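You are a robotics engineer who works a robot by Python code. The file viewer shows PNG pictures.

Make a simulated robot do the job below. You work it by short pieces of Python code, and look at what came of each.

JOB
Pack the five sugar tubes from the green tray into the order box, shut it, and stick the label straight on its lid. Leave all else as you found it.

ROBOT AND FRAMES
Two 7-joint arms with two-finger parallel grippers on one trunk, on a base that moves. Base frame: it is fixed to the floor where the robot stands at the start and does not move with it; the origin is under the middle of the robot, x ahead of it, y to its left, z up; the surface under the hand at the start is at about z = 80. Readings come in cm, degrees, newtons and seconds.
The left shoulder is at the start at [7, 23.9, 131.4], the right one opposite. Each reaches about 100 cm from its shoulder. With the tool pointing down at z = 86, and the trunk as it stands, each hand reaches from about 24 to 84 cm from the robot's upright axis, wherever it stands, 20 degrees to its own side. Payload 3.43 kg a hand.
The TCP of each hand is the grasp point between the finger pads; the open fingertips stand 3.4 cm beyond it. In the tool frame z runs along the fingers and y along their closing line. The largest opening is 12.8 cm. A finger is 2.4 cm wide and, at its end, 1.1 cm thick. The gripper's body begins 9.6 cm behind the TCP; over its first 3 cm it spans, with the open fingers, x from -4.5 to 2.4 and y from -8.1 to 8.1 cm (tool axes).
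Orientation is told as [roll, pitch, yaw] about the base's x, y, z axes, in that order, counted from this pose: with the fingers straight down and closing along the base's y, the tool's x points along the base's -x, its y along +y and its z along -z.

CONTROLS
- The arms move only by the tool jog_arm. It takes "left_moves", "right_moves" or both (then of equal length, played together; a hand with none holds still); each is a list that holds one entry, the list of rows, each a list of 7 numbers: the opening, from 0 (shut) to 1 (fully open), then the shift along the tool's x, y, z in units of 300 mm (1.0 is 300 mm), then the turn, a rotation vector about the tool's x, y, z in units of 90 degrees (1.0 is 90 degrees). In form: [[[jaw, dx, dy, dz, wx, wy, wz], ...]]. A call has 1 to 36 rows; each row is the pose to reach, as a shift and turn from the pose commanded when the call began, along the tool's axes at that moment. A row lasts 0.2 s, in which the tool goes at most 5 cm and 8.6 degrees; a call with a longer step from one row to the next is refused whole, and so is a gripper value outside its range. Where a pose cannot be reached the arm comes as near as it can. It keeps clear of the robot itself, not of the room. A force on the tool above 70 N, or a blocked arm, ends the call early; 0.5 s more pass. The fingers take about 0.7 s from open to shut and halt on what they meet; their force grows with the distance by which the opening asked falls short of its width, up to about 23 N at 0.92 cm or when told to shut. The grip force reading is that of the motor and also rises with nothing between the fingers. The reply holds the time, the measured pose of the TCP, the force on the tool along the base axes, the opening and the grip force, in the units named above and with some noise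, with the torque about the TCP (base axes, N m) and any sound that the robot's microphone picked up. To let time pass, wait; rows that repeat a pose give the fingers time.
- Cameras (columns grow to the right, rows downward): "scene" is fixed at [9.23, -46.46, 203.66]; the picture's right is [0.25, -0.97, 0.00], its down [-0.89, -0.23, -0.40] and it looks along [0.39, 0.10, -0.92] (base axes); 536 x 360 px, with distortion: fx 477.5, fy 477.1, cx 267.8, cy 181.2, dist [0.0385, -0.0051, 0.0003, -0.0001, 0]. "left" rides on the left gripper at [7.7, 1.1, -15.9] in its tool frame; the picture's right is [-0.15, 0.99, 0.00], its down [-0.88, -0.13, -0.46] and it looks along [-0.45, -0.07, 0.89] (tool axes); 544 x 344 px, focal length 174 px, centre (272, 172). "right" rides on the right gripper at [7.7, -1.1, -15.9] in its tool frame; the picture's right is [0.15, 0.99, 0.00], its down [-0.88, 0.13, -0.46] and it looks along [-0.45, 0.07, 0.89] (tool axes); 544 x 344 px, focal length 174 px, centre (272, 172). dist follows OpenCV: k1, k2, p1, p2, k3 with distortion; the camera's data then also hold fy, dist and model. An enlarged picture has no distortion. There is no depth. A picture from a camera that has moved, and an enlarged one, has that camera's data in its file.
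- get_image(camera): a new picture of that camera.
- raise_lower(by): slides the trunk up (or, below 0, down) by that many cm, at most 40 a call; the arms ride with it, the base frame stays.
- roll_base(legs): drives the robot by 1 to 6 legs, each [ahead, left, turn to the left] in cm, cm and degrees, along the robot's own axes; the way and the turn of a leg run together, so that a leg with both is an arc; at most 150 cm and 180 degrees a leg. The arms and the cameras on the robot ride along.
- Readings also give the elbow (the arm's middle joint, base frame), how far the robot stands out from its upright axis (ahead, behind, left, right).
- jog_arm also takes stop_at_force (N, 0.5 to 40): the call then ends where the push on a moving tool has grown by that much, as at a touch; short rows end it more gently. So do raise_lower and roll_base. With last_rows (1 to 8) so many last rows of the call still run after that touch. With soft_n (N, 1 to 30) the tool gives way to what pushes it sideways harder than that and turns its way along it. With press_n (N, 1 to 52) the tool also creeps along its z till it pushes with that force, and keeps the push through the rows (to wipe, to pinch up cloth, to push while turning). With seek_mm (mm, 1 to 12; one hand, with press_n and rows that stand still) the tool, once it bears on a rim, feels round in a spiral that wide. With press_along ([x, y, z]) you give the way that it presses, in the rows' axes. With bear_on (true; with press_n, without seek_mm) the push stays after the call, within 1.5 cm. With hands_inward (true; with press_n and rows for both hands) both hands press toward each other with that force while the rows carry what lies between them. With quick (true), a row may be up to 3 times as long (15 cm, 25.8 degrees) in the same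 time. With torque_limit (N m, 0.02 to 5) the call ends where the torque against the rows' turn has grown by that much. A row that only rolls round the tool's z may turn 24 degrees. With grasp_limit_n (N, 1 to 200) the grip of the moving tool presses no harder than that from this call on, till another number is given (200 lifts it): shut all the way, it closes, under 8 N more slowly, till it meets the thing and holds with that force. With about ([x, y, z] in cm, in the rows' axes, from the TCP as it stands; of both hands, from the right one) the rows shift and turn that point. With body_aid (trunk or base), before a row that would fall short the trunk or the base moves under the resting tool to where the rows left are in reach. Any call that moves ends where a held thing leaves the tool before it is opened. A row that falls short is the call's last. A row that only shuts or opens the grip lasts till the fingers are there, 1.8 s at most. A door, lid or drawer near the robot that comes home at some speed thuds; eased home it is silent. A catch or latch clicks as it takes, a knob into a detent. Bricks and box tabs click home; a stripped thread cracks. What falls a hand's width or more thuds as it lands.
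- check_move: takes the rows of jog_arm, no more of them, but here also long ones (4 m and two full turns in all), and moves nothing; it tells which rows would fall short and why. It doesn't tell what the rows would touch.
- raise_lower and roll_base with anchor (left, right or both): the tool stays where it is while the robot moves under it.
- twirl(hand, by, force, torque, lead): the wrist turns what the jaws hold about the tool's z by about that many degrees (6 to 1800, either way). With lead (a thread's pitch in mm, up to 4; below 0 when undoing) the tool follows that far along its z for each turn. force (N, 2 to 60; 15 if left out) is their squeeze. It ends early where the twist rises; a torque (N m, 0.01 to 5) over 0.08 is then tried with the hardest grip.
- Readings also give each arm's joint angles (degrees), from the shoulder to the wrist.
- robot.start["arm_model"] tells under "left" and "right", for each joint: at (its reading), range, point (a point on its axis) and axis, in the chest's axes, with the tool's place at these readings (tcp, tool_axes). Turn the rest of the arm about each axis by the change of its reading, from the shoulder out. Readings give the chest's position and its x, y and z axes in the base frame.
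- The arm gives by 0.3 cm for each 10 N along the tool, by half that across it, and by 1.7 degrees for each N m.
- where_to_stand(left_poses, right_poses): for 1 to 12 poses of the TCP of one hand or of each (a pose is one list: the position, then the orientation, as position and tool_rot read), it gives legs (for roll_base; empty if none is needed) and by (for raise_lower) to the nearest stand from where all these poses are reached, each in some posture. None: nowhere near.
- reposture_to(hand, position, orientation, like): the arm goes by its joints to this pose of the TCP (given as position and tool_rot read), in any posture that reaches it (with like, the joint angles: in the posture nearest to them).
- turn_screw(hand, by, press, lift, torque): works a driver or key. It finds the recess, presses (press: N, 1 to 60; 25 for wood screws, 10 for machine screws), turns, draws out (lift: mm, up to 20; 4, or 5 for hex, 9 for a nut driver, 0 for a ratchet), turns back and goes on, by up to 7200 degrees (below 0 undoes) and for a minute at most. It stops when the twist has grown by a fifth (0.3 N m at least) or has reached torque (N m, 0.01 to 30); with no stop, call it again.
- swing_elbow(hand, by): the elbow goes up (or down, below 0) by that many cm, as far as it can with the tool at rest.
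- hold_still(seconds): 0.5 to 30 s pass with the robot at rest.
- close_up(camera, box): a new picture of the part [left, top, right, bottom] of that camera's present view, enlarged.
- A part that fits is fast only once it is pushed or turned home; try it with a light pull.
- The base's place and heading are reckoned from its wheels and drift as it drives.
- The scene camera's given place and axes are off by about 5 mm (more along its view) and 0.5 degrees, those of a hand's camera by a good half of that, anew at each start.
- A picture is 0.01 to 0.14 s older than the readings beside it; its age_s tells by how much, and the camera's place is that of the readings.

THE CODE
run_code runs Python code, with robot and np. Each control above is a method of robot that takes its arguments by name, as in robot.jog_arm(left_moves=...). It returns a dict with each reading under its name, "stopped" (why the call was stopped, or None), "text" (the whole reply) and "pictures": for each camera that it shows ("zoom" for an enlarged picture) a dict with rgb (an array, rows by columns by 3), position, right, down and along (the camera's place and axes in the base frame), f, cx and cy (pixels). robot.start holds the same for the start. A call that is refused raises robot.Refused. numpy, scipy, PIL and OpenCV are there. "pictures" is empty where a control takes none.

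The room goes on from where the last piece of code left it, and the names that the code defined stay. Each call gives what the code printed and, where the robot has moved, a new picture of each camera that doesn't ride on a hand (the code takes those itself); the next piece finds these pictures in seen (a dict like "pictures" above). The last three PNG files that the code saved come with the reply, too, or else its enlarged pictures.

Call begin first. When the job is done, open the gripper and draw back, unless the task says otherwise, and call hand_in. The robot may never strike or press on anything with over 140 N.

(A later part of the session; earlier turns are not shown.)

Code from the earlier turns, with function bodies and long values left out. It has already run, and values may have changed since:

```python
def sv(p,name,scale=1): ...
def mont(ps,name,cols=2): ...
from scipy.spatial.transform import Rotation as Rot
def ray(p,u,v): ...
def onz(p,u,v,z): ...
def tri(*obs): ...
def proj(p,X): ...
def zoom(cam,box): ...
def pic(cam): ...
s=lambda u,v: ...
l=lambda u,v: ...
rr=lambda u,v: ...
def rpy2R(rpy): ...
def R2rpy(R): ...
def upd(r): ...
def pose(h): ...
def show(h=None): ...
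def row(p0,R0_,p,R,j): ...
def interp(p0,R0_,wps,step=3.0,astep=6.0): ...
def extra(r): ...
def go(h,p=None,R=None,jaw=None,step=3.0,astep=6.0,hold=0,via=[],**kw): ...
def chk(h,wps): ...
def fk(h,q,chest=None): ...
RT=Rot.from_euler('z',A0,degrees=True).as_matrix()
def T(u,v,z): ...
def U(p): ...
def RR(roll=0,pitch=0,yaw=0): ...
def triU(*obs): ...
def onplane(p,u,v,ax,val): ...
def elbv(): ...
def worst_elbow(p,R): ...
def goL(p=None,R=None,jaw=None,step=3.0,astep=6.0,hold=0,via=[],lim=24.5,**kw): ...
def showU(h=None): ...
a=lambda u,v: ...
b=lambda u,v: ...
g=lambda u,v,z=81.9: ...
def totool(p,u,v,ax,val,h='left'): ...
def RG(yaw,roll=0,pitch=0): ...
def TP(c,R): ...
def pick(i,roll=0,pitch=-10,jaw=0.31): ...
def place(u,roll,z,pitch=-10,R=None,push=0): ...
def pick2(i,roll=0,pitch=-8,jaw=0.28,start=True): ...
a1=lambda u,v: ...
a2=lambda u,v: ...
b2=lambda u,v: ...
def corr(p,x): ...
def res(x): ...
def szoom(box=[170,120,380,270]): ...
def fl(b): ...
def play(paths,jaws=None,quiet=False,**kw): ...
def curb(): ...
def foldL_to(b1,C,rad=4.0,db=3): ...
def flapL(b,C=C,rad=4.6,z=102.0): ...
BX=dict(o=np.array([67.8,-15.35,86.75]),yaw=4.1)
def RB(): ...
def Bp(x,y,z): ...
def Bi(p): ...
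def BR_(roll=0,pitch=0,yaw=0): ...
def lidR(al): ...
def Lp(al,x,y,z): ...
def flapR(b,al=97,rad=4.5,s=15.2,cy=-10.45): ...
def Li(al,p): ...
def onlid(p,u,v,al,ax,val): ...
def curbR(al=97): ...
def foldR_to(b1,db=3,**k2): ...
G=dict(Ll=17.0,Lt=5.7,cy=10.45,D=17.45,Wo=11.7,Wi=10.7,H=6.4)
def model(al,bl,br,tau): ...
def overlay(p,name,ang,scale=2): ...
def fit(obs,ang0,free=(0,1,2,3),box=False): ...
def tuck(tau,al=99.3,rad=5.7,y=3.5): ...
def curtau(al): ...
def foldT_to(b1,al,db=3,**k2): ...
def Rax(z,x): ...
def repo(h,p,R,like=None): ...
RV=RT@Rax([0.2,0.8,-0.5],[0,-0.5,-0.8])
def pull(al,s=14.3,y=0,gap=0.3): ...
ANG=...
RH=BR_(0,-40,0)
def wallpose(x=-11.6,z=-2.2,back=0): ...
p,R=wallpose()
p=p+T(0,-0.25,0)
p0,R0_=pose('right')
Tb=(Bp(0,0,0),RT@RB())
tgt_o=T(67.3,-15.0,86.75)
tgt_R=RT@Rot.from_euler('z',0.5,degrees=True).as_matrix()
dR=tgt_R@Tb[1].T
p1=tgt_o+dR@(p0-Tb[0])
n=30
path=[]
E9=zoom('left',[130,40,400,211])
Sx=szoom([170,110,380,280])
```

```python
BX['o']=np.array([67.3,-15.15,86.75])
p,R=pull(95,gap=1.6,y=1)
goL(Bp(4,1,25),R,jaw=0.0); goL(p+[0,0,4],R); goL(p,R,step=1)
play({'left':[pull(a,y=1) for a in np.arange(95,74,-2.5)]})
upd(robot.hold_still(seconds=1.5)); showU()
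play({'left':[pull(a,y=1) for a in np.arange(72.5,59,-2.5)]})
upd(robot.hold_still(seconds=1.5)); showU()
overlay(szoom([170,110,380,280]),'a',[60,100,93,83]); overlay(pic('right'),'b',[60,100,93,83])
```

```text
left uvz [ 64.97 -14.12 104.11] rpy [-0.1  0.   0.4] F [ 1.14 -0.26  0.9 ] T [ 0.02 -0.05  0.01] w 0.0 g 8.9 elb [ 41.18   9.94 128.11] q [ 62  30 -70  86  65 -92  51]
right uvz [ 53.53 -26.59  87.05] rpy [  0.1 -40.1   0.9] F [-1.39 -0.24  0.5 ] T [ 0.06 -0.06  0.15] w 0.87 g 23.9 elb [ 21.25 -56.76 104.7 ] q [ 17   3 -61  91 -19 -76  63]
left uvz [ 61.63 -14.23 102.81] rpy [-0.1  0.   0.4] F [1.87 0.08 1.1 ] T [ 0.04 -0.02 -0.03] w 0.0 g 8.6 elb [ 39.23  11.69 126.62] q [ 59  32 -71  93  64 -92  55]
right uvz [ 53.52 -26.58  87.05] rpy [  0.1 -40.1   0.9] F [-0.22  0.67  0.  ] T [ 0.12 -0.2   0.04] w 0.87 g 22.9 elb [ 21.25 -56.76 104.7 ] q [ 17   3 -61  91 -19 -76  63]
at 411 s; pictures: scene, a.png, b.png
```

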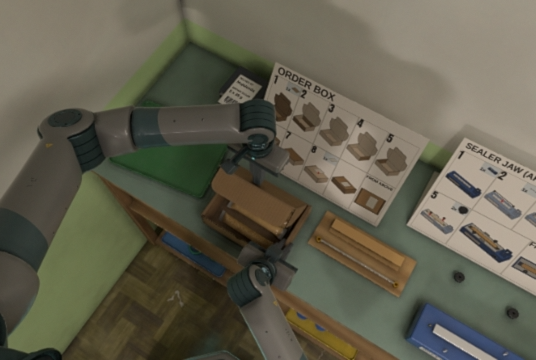

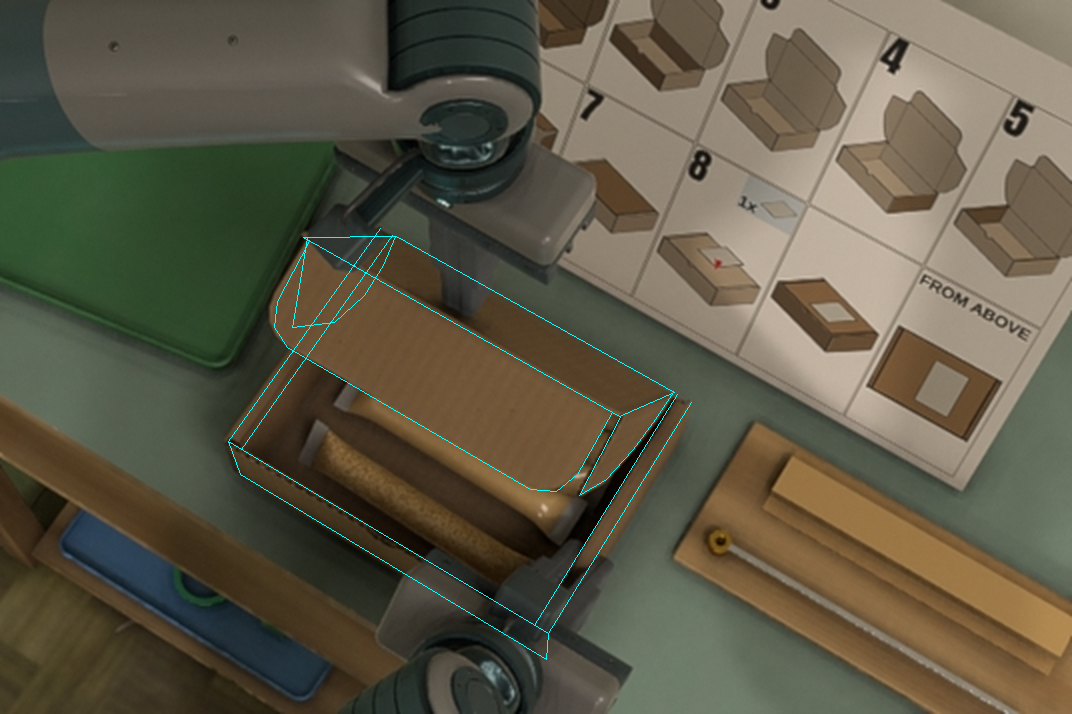

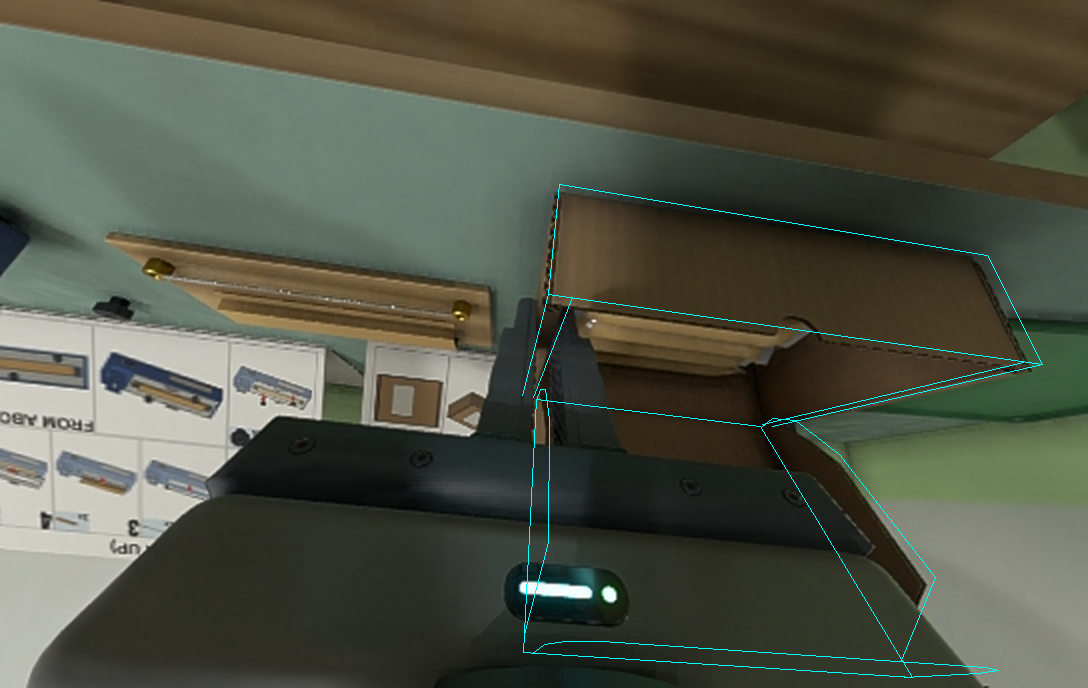

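```python
go('right',jaw=0.22,hold=3)
p,R=pose('right')
go('right',p+T(-7,-0.5,5),R,via=[(p-R[:,2]*4,R)],step=1.5)
go('right',T(45,-40,97),RR(0,-45,20))
go('right',T(57,-40,99),RV,jaw=1.0,hold=1); showU('right')
play({'left':[pull(a,y=1) for a in np.arange(58,47,-2)]})
upd(robot.hold_still(seconds=1.5)); showU('left')
overlay(zoom('right',[140,50,420,227]),'a',[48,100,93,83]); overlay(szoom([170,130,380,290]),'b',[48,100,93,83])
```

```text
right uvz [ 57.01 -40.07  98.98] rpy [-11.6 -58.3  89.6] F [ 0.19  0.06 -0.8 ] T [ 0.03  0.02 -0.02] w 12.78 g 0.1 elb [ 40.67 -81.05 134.85] q [  76   39 -127   96   46   12   12]
left uvz [ 59.19 -14.18 101.12] rpy [0.  0.  0.4] F [ 1.33 -0.2   0.3 ] T [-0.01 -0.03  0.02] w 0.0 g 9.5 elb [ 38.68  12.49 125.69] q [ 56  34 -71  97  62 -91  58]
at 423 s; pictures: scene, a.png, b.png
```

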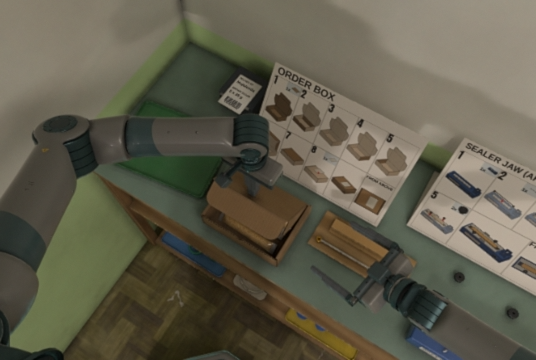

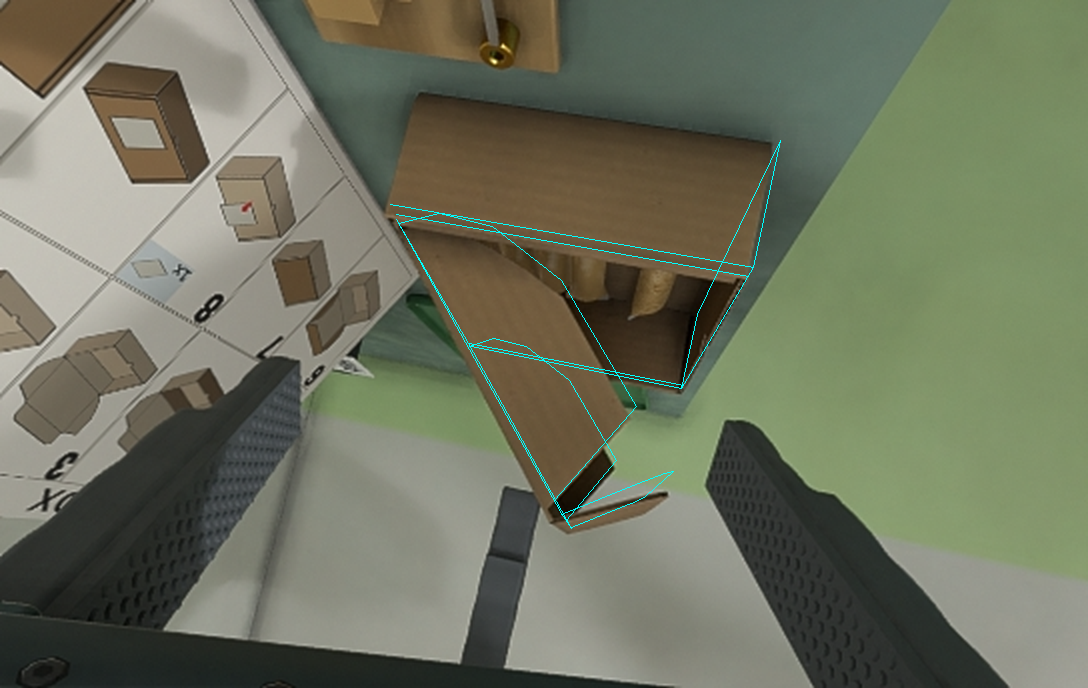

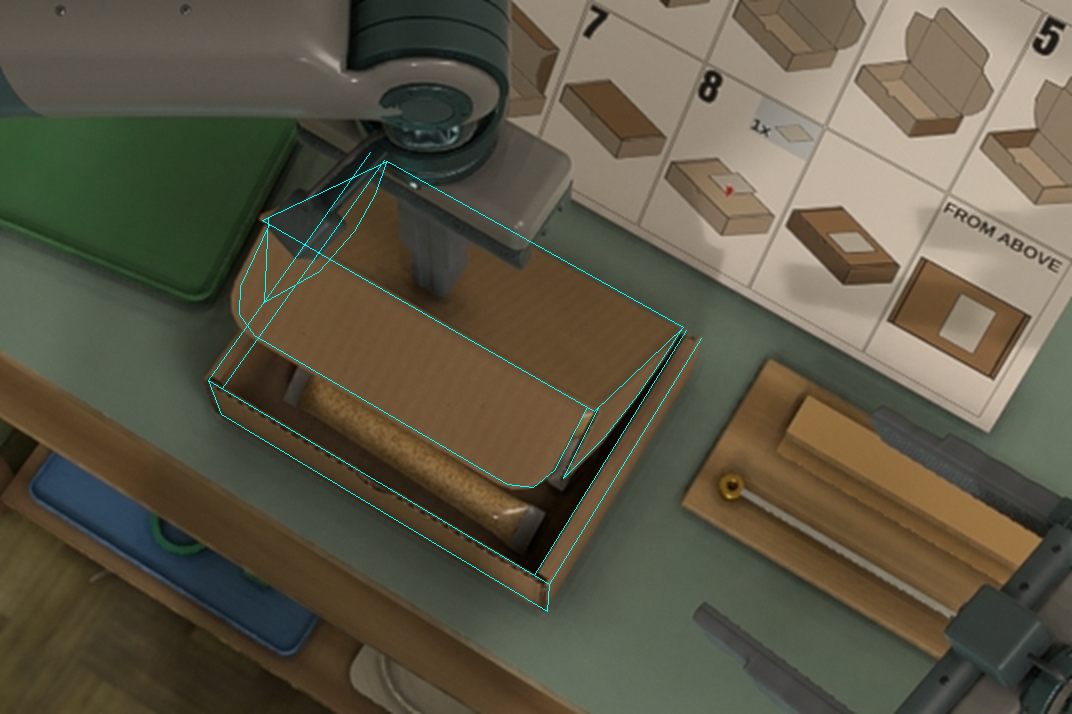

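```python
r=play({'left':[pull(a,y=1) for a in np.arange(46,21,-2)]},stop_at_force=5)
upd(robot.hold_still(seconds=1.5)); showU('left')
Rz1=zoom('right',[200,50,380,164]); overlay(Rz1,'a',[22,100,93,80]); overlay(szoom([180,150,330,275]),'b',[22,100,93,80])
play({'left':[pull(a,y=1) for a in np.arange(25,66,3)]+[pull(64,y=1)]*3})
Rz2=zoom('right',[140,50,420,227]); overlay(Rz2,'c',[45,100,93,80])
```

```text
left uvz [ 55.33 -14.31  95.69] rpy [0.  0.1 0.9] F [-0.22  0.67  1.4 ] T [ 0.01 -0.02  0.01] w 0.0 g 8.7 elb [ 35.89  13.4  122.74] q [ 51  35 -74  99  58 -87  61]
at 431 s; pictures: scene, a.png, b.png, c.png
```

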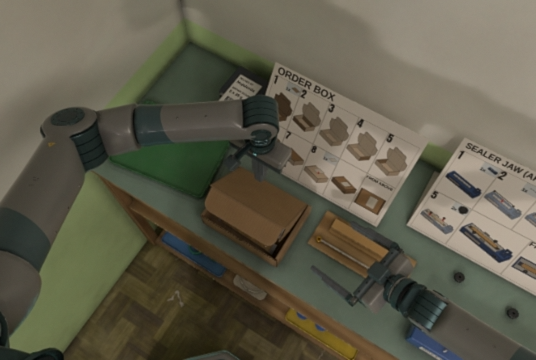

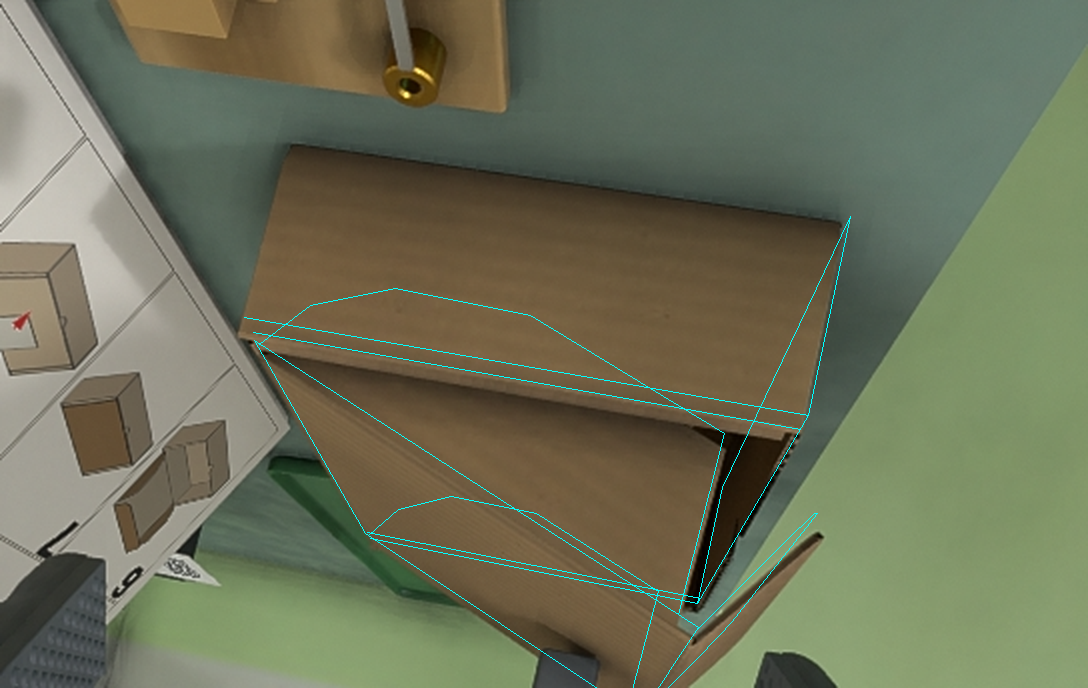

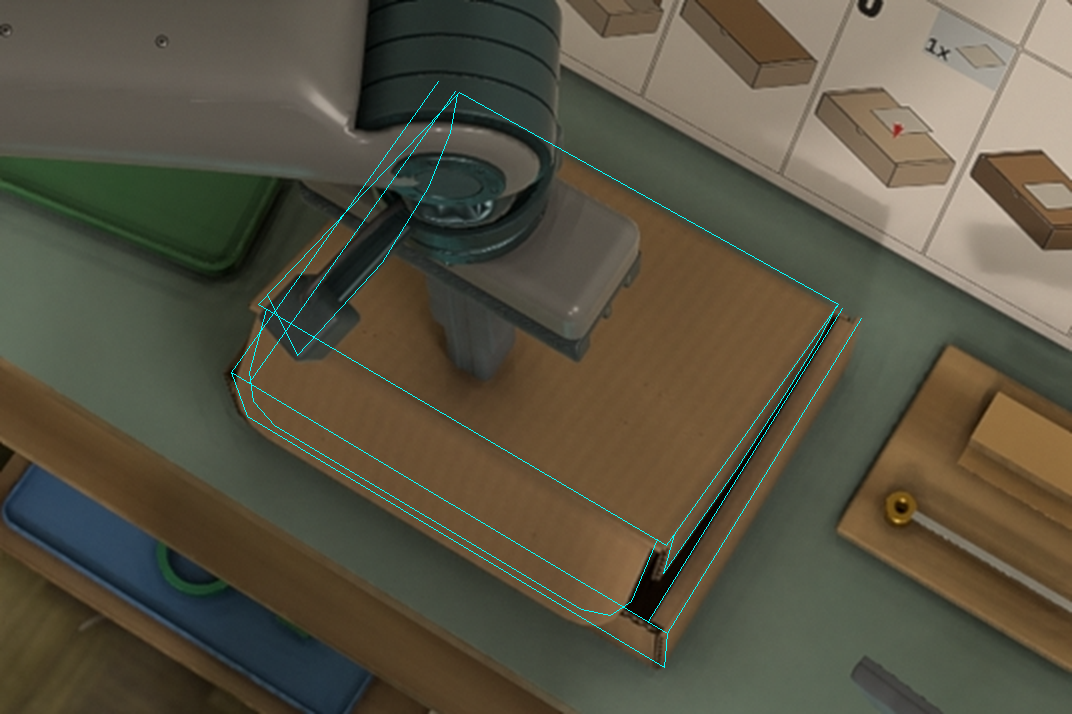

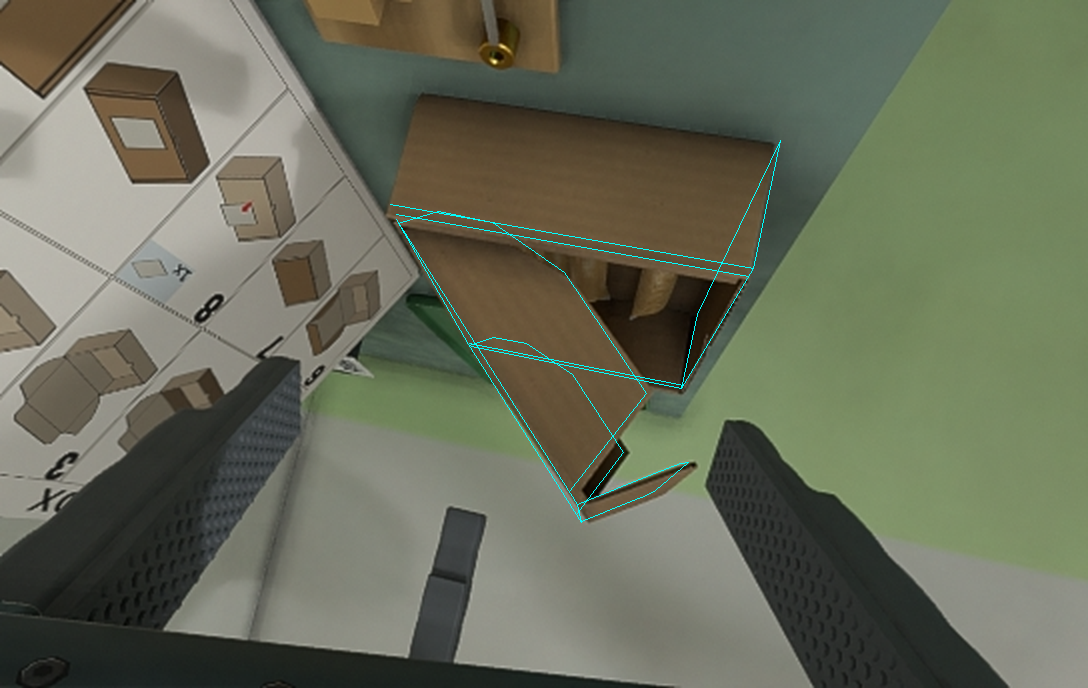

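```python
go('right',T(55,-48,108),RV)
repo('right',T(50,-48,106),RR(0,-55,0),like=[20,20,-60,120,-19,-76,63])
RP=BR_(0,-60,0)
def push(al,tau,a=3.3,gap=0.15,y=0):
    t=np.radians(tau)
    X=Lp(al,-a*np.sin(t)+gap*np.cos(t),y,17.1+a*np.cos(t)+gap*np.sin(t))
    return X-RP@np.array([-1.2,0,3.4]),RP
chk('right',[push(22,80,gap=8),push(22,104),push(16,104)])
go('right',*push(22,80,gap=7),via=[(T(42,-35,100),RR(0,-58,0))],jaw=0.62,hold=1); showU('right')
# left: press nearer the hinge
S_=8.5
goL(*pull(46,s=S_,y=0,gap=2.5),step=2)
r=play({'left':[pull(a,s=S_,y=0) for a in np.arange(50,22,-2.5)]+[pull(22.5,s=S_)]*2}); showU('left')
overlay(szoom([180,150,330,275]),'a',[22.5,100,93,80]); overlay(pic('right'),'b',[22.5,100,93,80]); overlay(zoom('left',[150,20,390,172]),'c',[22.5,100,93,80])
```

```text
> stops so far: 1
right uvz [ 49.97 -48.   105.95] rpy [  0.1 -55.    0.2] F [-0.51 -0.38 -0.4 ] T [-0.05  0.03  0.  ] w 12.78 g 0.1 elb [ 17.16 -77.4  109.19] q [ 12  32 -54 136 -18 -87  59]
every row is in reach
right uvz [ 40.28 -15.32  94.65] rpy [ -0.2 -59.9   0.5] F [-0.25  0.13 -0.3 ] T [ 0.01 -0.01  0.  ] w 7.88 g 0.0 elb [ 14.33 -49.11 103.85] q [  9  -6 -80  92 -51 -88  77]
left uvz [ 60.8  -15.36  93.7 ] rpy [0.1 0.  0.4] F [-0.1  -0.35  1.7 ] T [-0.01 -0.01  0.03] w 0.0 g 8.7 elb [ 38.09   9.49 122.69] q [ 53  29 -74  86  58 -84  53]
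at 447 s; pictures: scene, a.png, b.png, c.png
```

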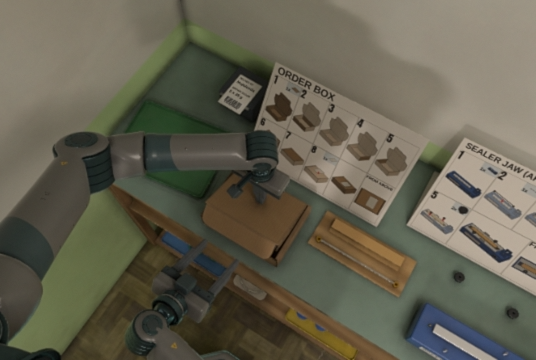

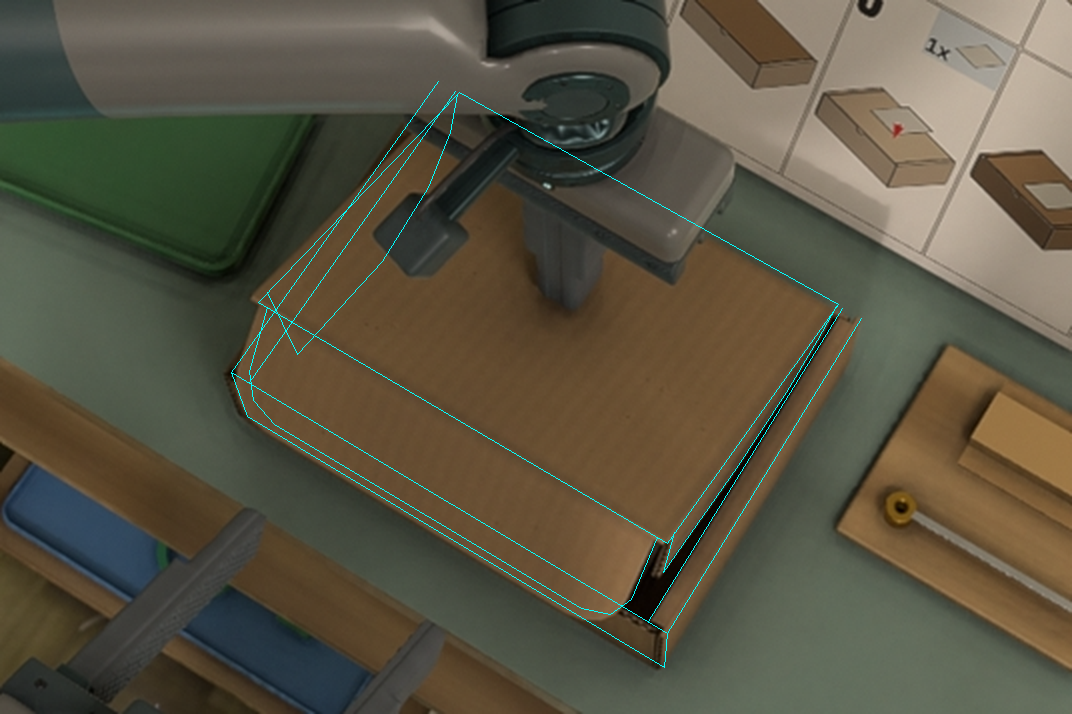

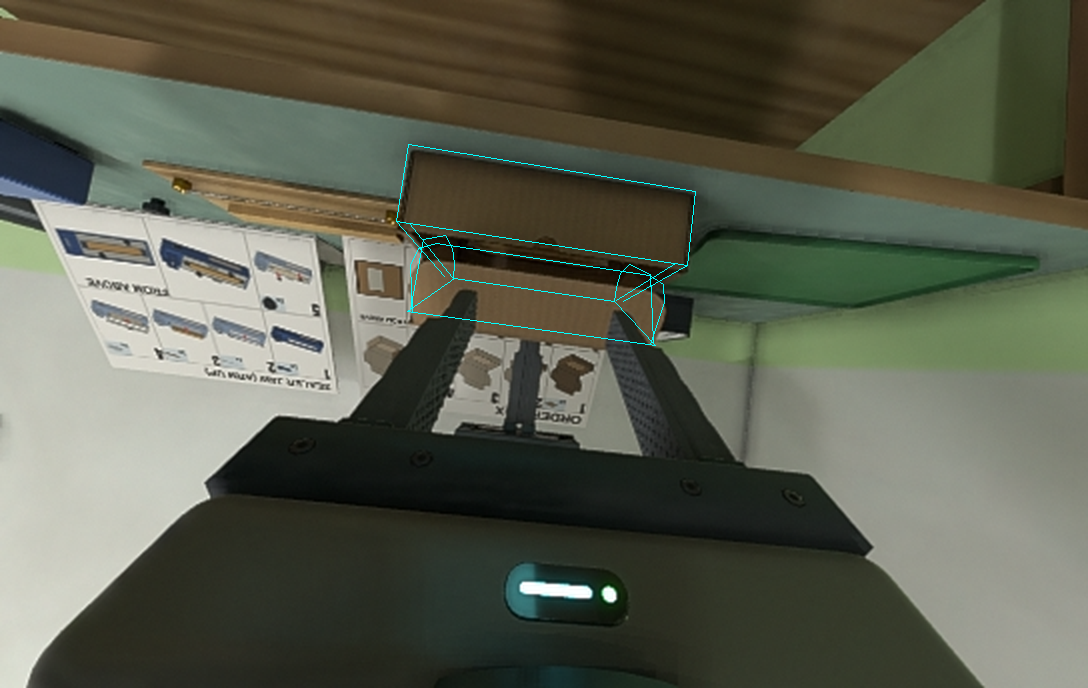

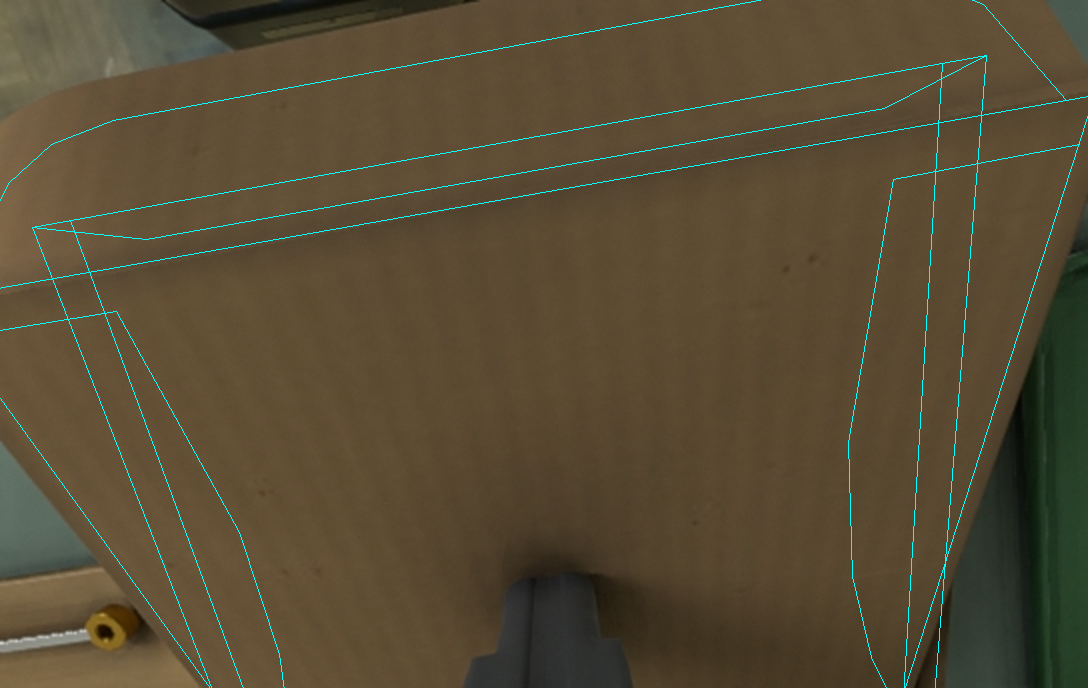

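```python
go('right',*push(22.5,76,gap=1.2),step=1.5)
r=play({'right':[push(22.5,t) for t in np.arange(74,97,2)]+[push(22.5,96)]},stop_at_force=8)
upd(robot.hold_still(seconds=1)); showU()
overlay(szoom([180,150,330,275]),'a',[22.5,100,93,96]); sv(zoom('right',[160,70,400,222]),'b',2); overlay(zoom('left',[130,0,410,177]),'c',[22.5,100,93,96])
```

```text
left uvz [ 60.78 -15.36  93.66] rpy [0.1 0.  0.4] F [0.6  0.41 0.3 ] T [-0.02  0.    0.02] w 0.0 g 8.7 elb [ 38.15   9.32 122.79] q [ 53  29 -74  86  58 -84  53]
right uvz [ 46.71 -15.4   90.86] rpy [  0.1 -60.1   0.8] F [-1.2   0.77  0.4 ] T [ 0.02 -0.03  0.03] w 7.89 g 0.1 elb [ 19.34 -48.82 105.  ] q [ 16  -6 -80  82 -45 -81  84]
at 452 s; pictures: scene, a.png, b.png, c.png
```

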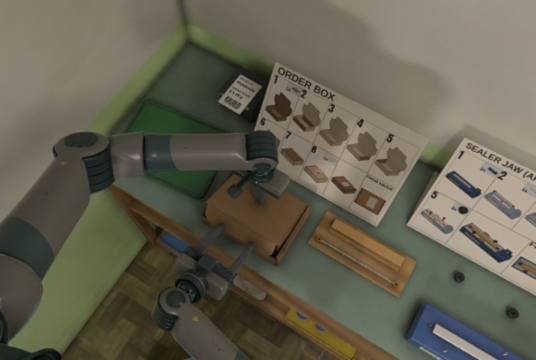

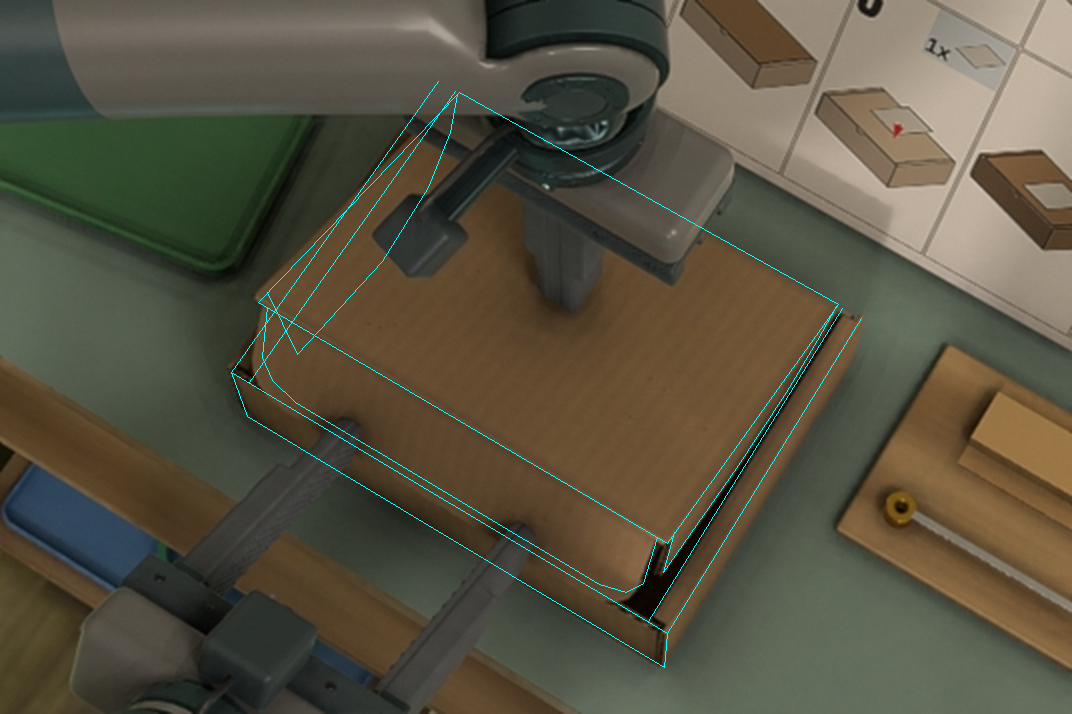

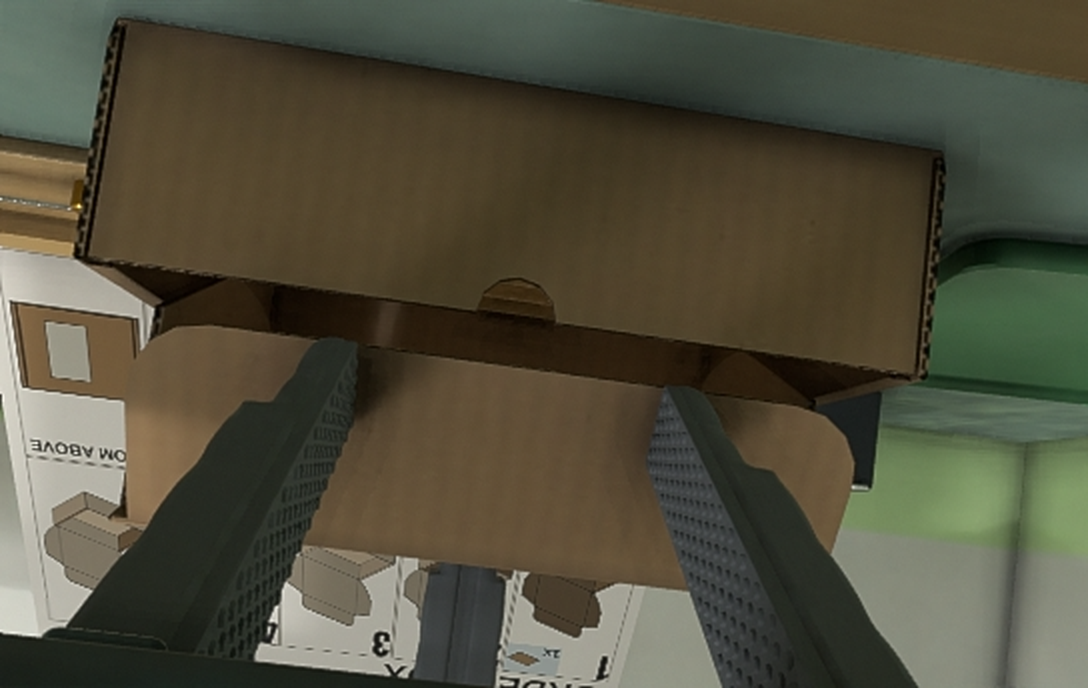

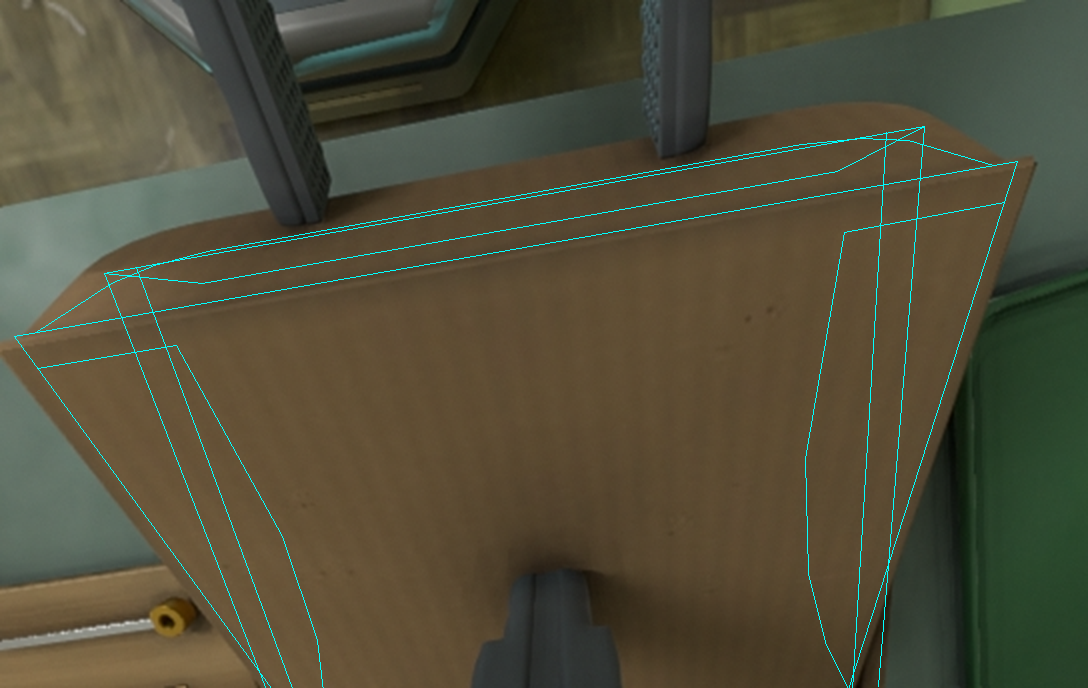

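```python
r=play({'right':[push(22.5,t) for t in np.arange(98,115,2)]+[push(22.5,114)]},stop_at_force=8)
upd(robot.hold_still(seconds=1)); showU()
sv(szoom([180,150,330,275]),'a',2); sv(zoom('right',[160,70,400,222]),'b',2); Ec=zoom('left',[130,0,410,177]); sv(Ec,'c',2)
```

```text
left uvz [ 60.83 -15.34  93.75] rpy [ 0.1 -0.1  0.4] F [2.09 0.36 2.5 ] T [ 0.04 -0.09 -0.02] w 0.0 g 8.9 elb [ 38.15   9.32 122.79] q [ 53  29 -74  86  58 -84  54]
right uvz [ 47.79 -15.45  90.61] rpy [ -0.  -59.3   0.3] F [-3.51  0.12  0.  ] T [0.01 0.07 0.08] w 7.88 g 0.1 elb [ 22.2  -48.69 105.96] q [ 20  -6 -83  81 -40 -83  87]
at 455 s; pictures: scene, a.png, b.png, c.png
```

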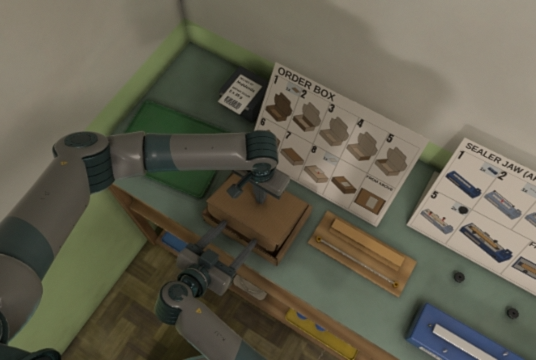

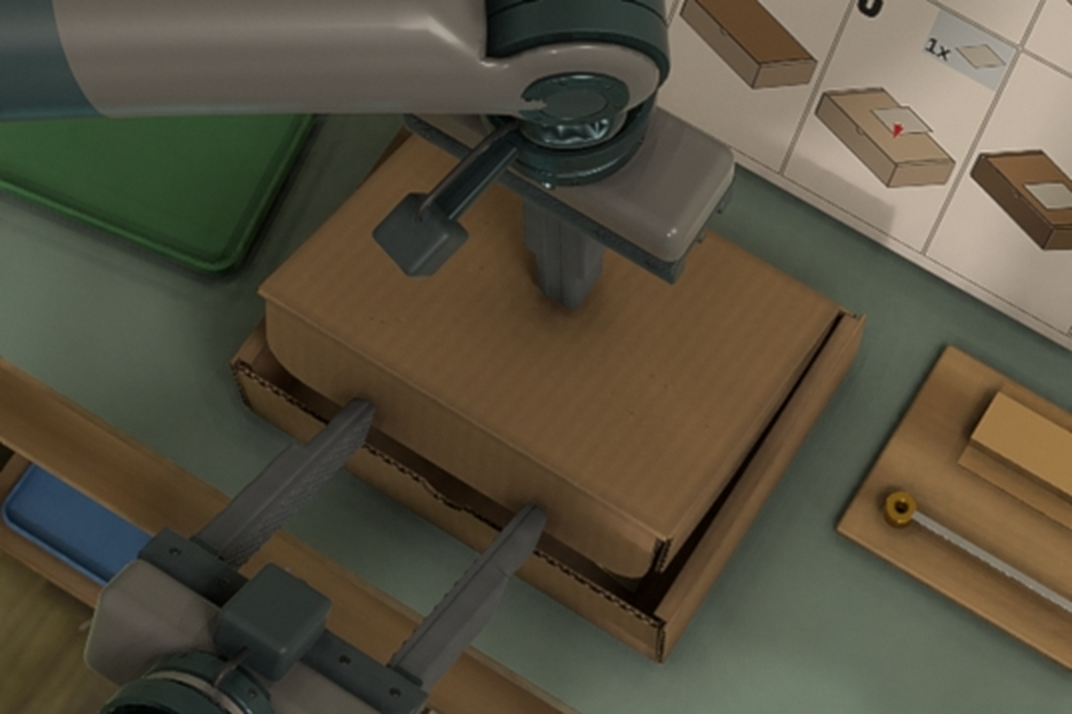

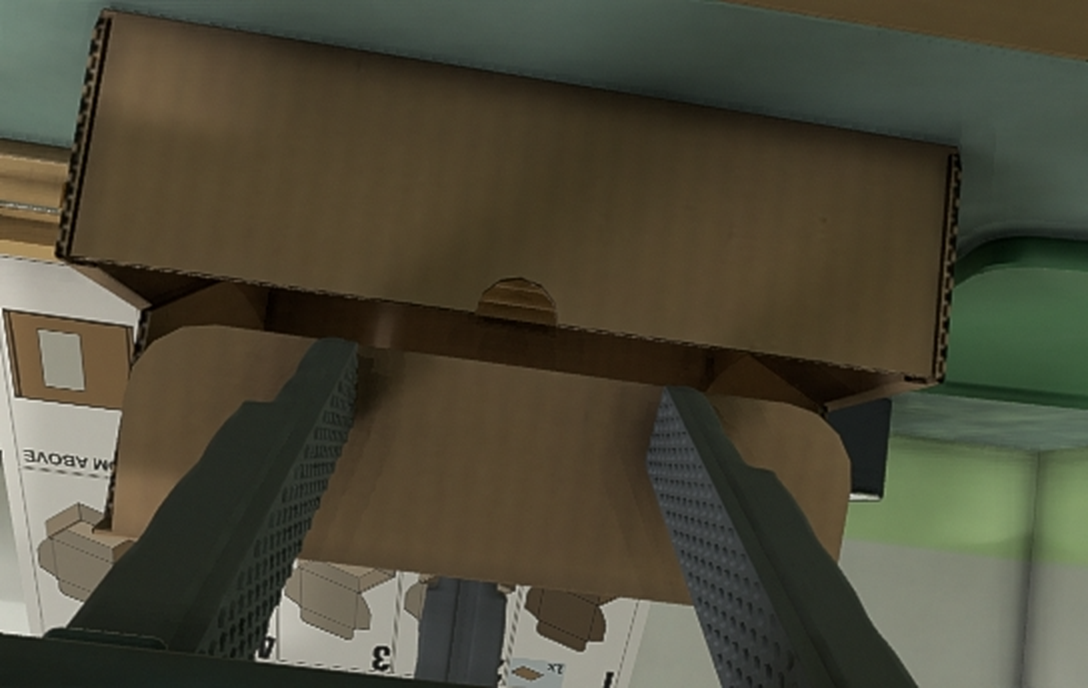

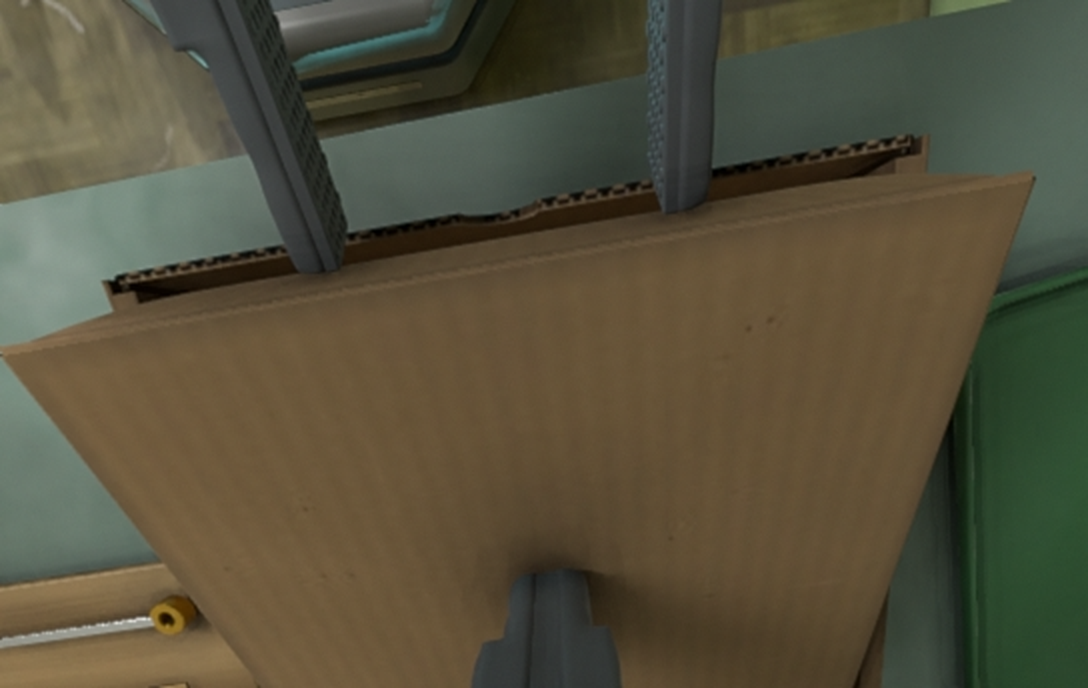

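```python
pr,Rr=pose('right'); n=10
Lpath=[pull(a,s=S_) for a in np.linspace(22.5,14,n+1)[1:]]
Rpath=[(pr+T(-0.55,0,-0.7)*k/n,RP) for k in range(1,n+1)]
r=play({'left':Lpath+[Lpath[-1]]*2,'right':Rpath},stop_at_force=14)
upd(robot.hold_still(seconds=1)); showU()
sv(szoom([180,150,330,275]),'a',2); sv(zoom('right',[160,70,400,222]),'b',2); Ec=zoom('left',[130,0,410,177]); sv(Ec,'c',2)
```

```text
left uvz [ 60.4  -15.14  92.55] rpy [ 0.  -0.1  0.4] F [3.51 0.51 3.9 ] T [-0.02 -0.07  0.02] w 0.0 g 8.6 elb [ 37.7    9.4  122.02] q [ 52  29 -74  85  57 -83  53]
right uvz [ 47.3  -15.52  89.79] rpy [  0.1 -60.4   0.4] F [-3.07 -0.58 -1.2 ] T [-0.01  0.08 -0.01] w 7.9 g 0.0 elb [ 21.52 -48.97 105.78] q [ 20  -6 -84  80 -42 -83  88]
at 459 s; pictures: scene, a.png, b.png, c.png
```

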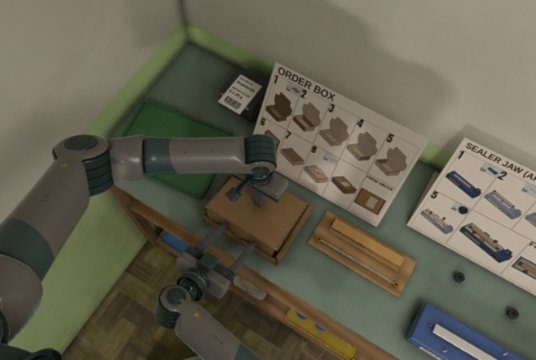

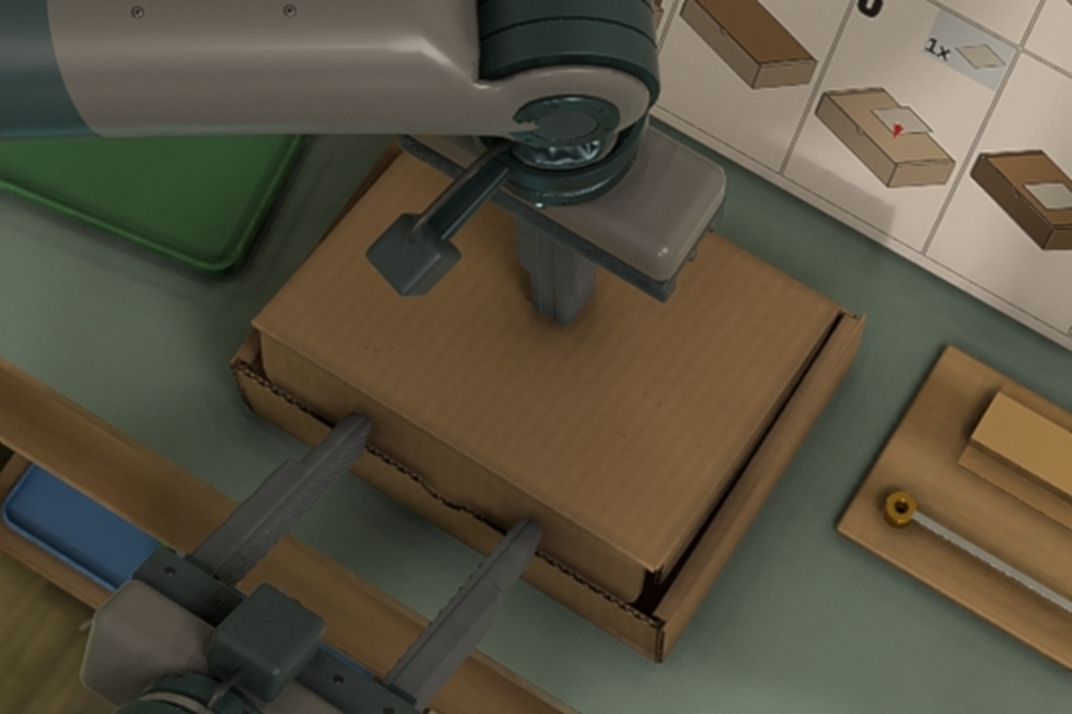

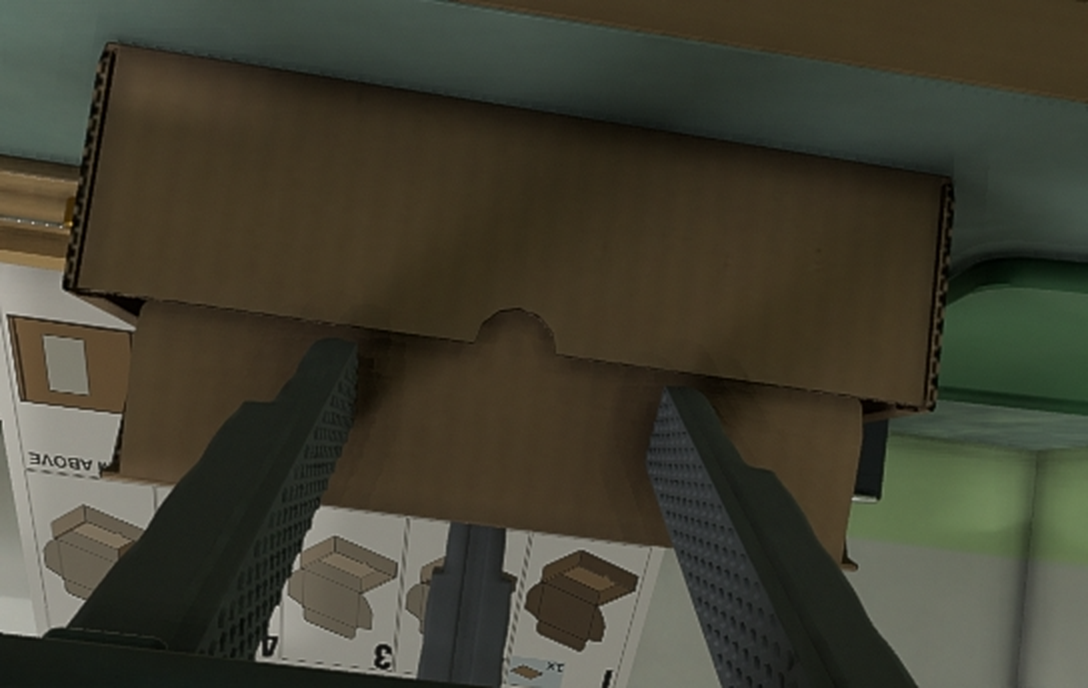

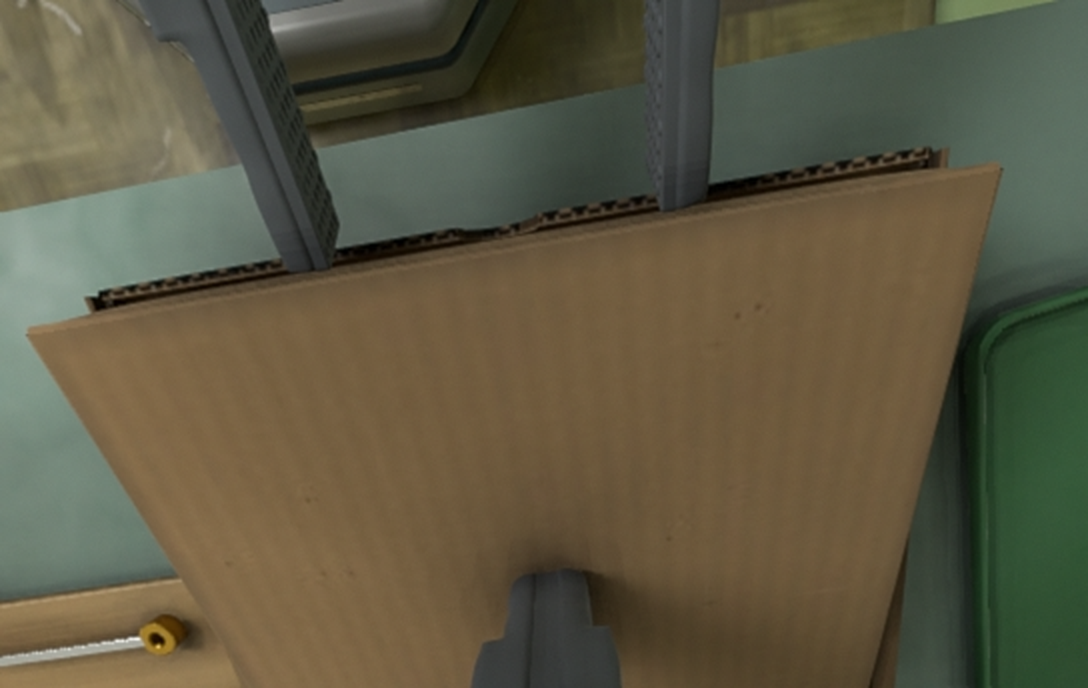

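```python
pr,Rr=pose('right')
go('right',pr+T(-4,0,0.5),RP,step=0.7)
upd(robot.hold_still(seconds=1)); showU('left')
for a0,a1 in [(14,8),(8,3),(3,-3)]:
    r=play({'left':[pull(a,s=S_) for a in np.linspace(a0,a1,7)[1:]]},stop_at_force=9)
    upd(robot.hold_still(seconds=1)); showU('left'); print(Bi(pose('left')[0]))
    if r['stopped']: break
sv(szoom([180,150,330,275]),'a',2); sv(zoom('right',[160,70,400,222]),'b',2); Ec=zoom('left',[130,0,410,177]); sv(Ec,'c',2)
```

```text
left uvz [ 60.21 -15.29  92.53] rpy [0.1 0.1 0.4] F [0.32 0.63 1.5 ] T [ 0.    0.02 -0.02] w 0.0 g 8.9 elb [ 37.97   9.13 122.19] q [ 52  29 -74  85  57 -83  53]
left uvz [ 60.24 -15.08  91.64] rpy [-0.2 -0.3  0.9] F [2.39 2.04 2.7 ] T [ 0.03 -0.02  0.01] w 0.0 g 9.4 elb [ 37.31   9.45 121.36] q [ 51  29 -74  85  57 -82  53]
[-7.06  0.13  4.89]
left uvz [ 59.94 -15.31  90.7 ] rpy [0.1 0.2 0.5] F [-0.85  0.04  1.1 ] T [ 0.03 -0.01  0.  ] w 0.0 g 9.1 elb [ 37.57   9.15 121.51] q [ 51  29 -75  84  57 -81  53]
[-7.36 -0.09  3.95]
left uvz [ 60.07 -15.22  90.28] rpy [0.1 0.2 0.5] F [-1.12 -1.1   2.5 ] T [-0.04  0.01 -0.03] w 0.0 g 9.0 elb [ 37.63   8.87 121.33] q [ 51  29 -75  83  57 -80  53]
[-7.23 -0.01  3.53]
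at 469 s; pictures: scene, a.png, b.png, c.png
```

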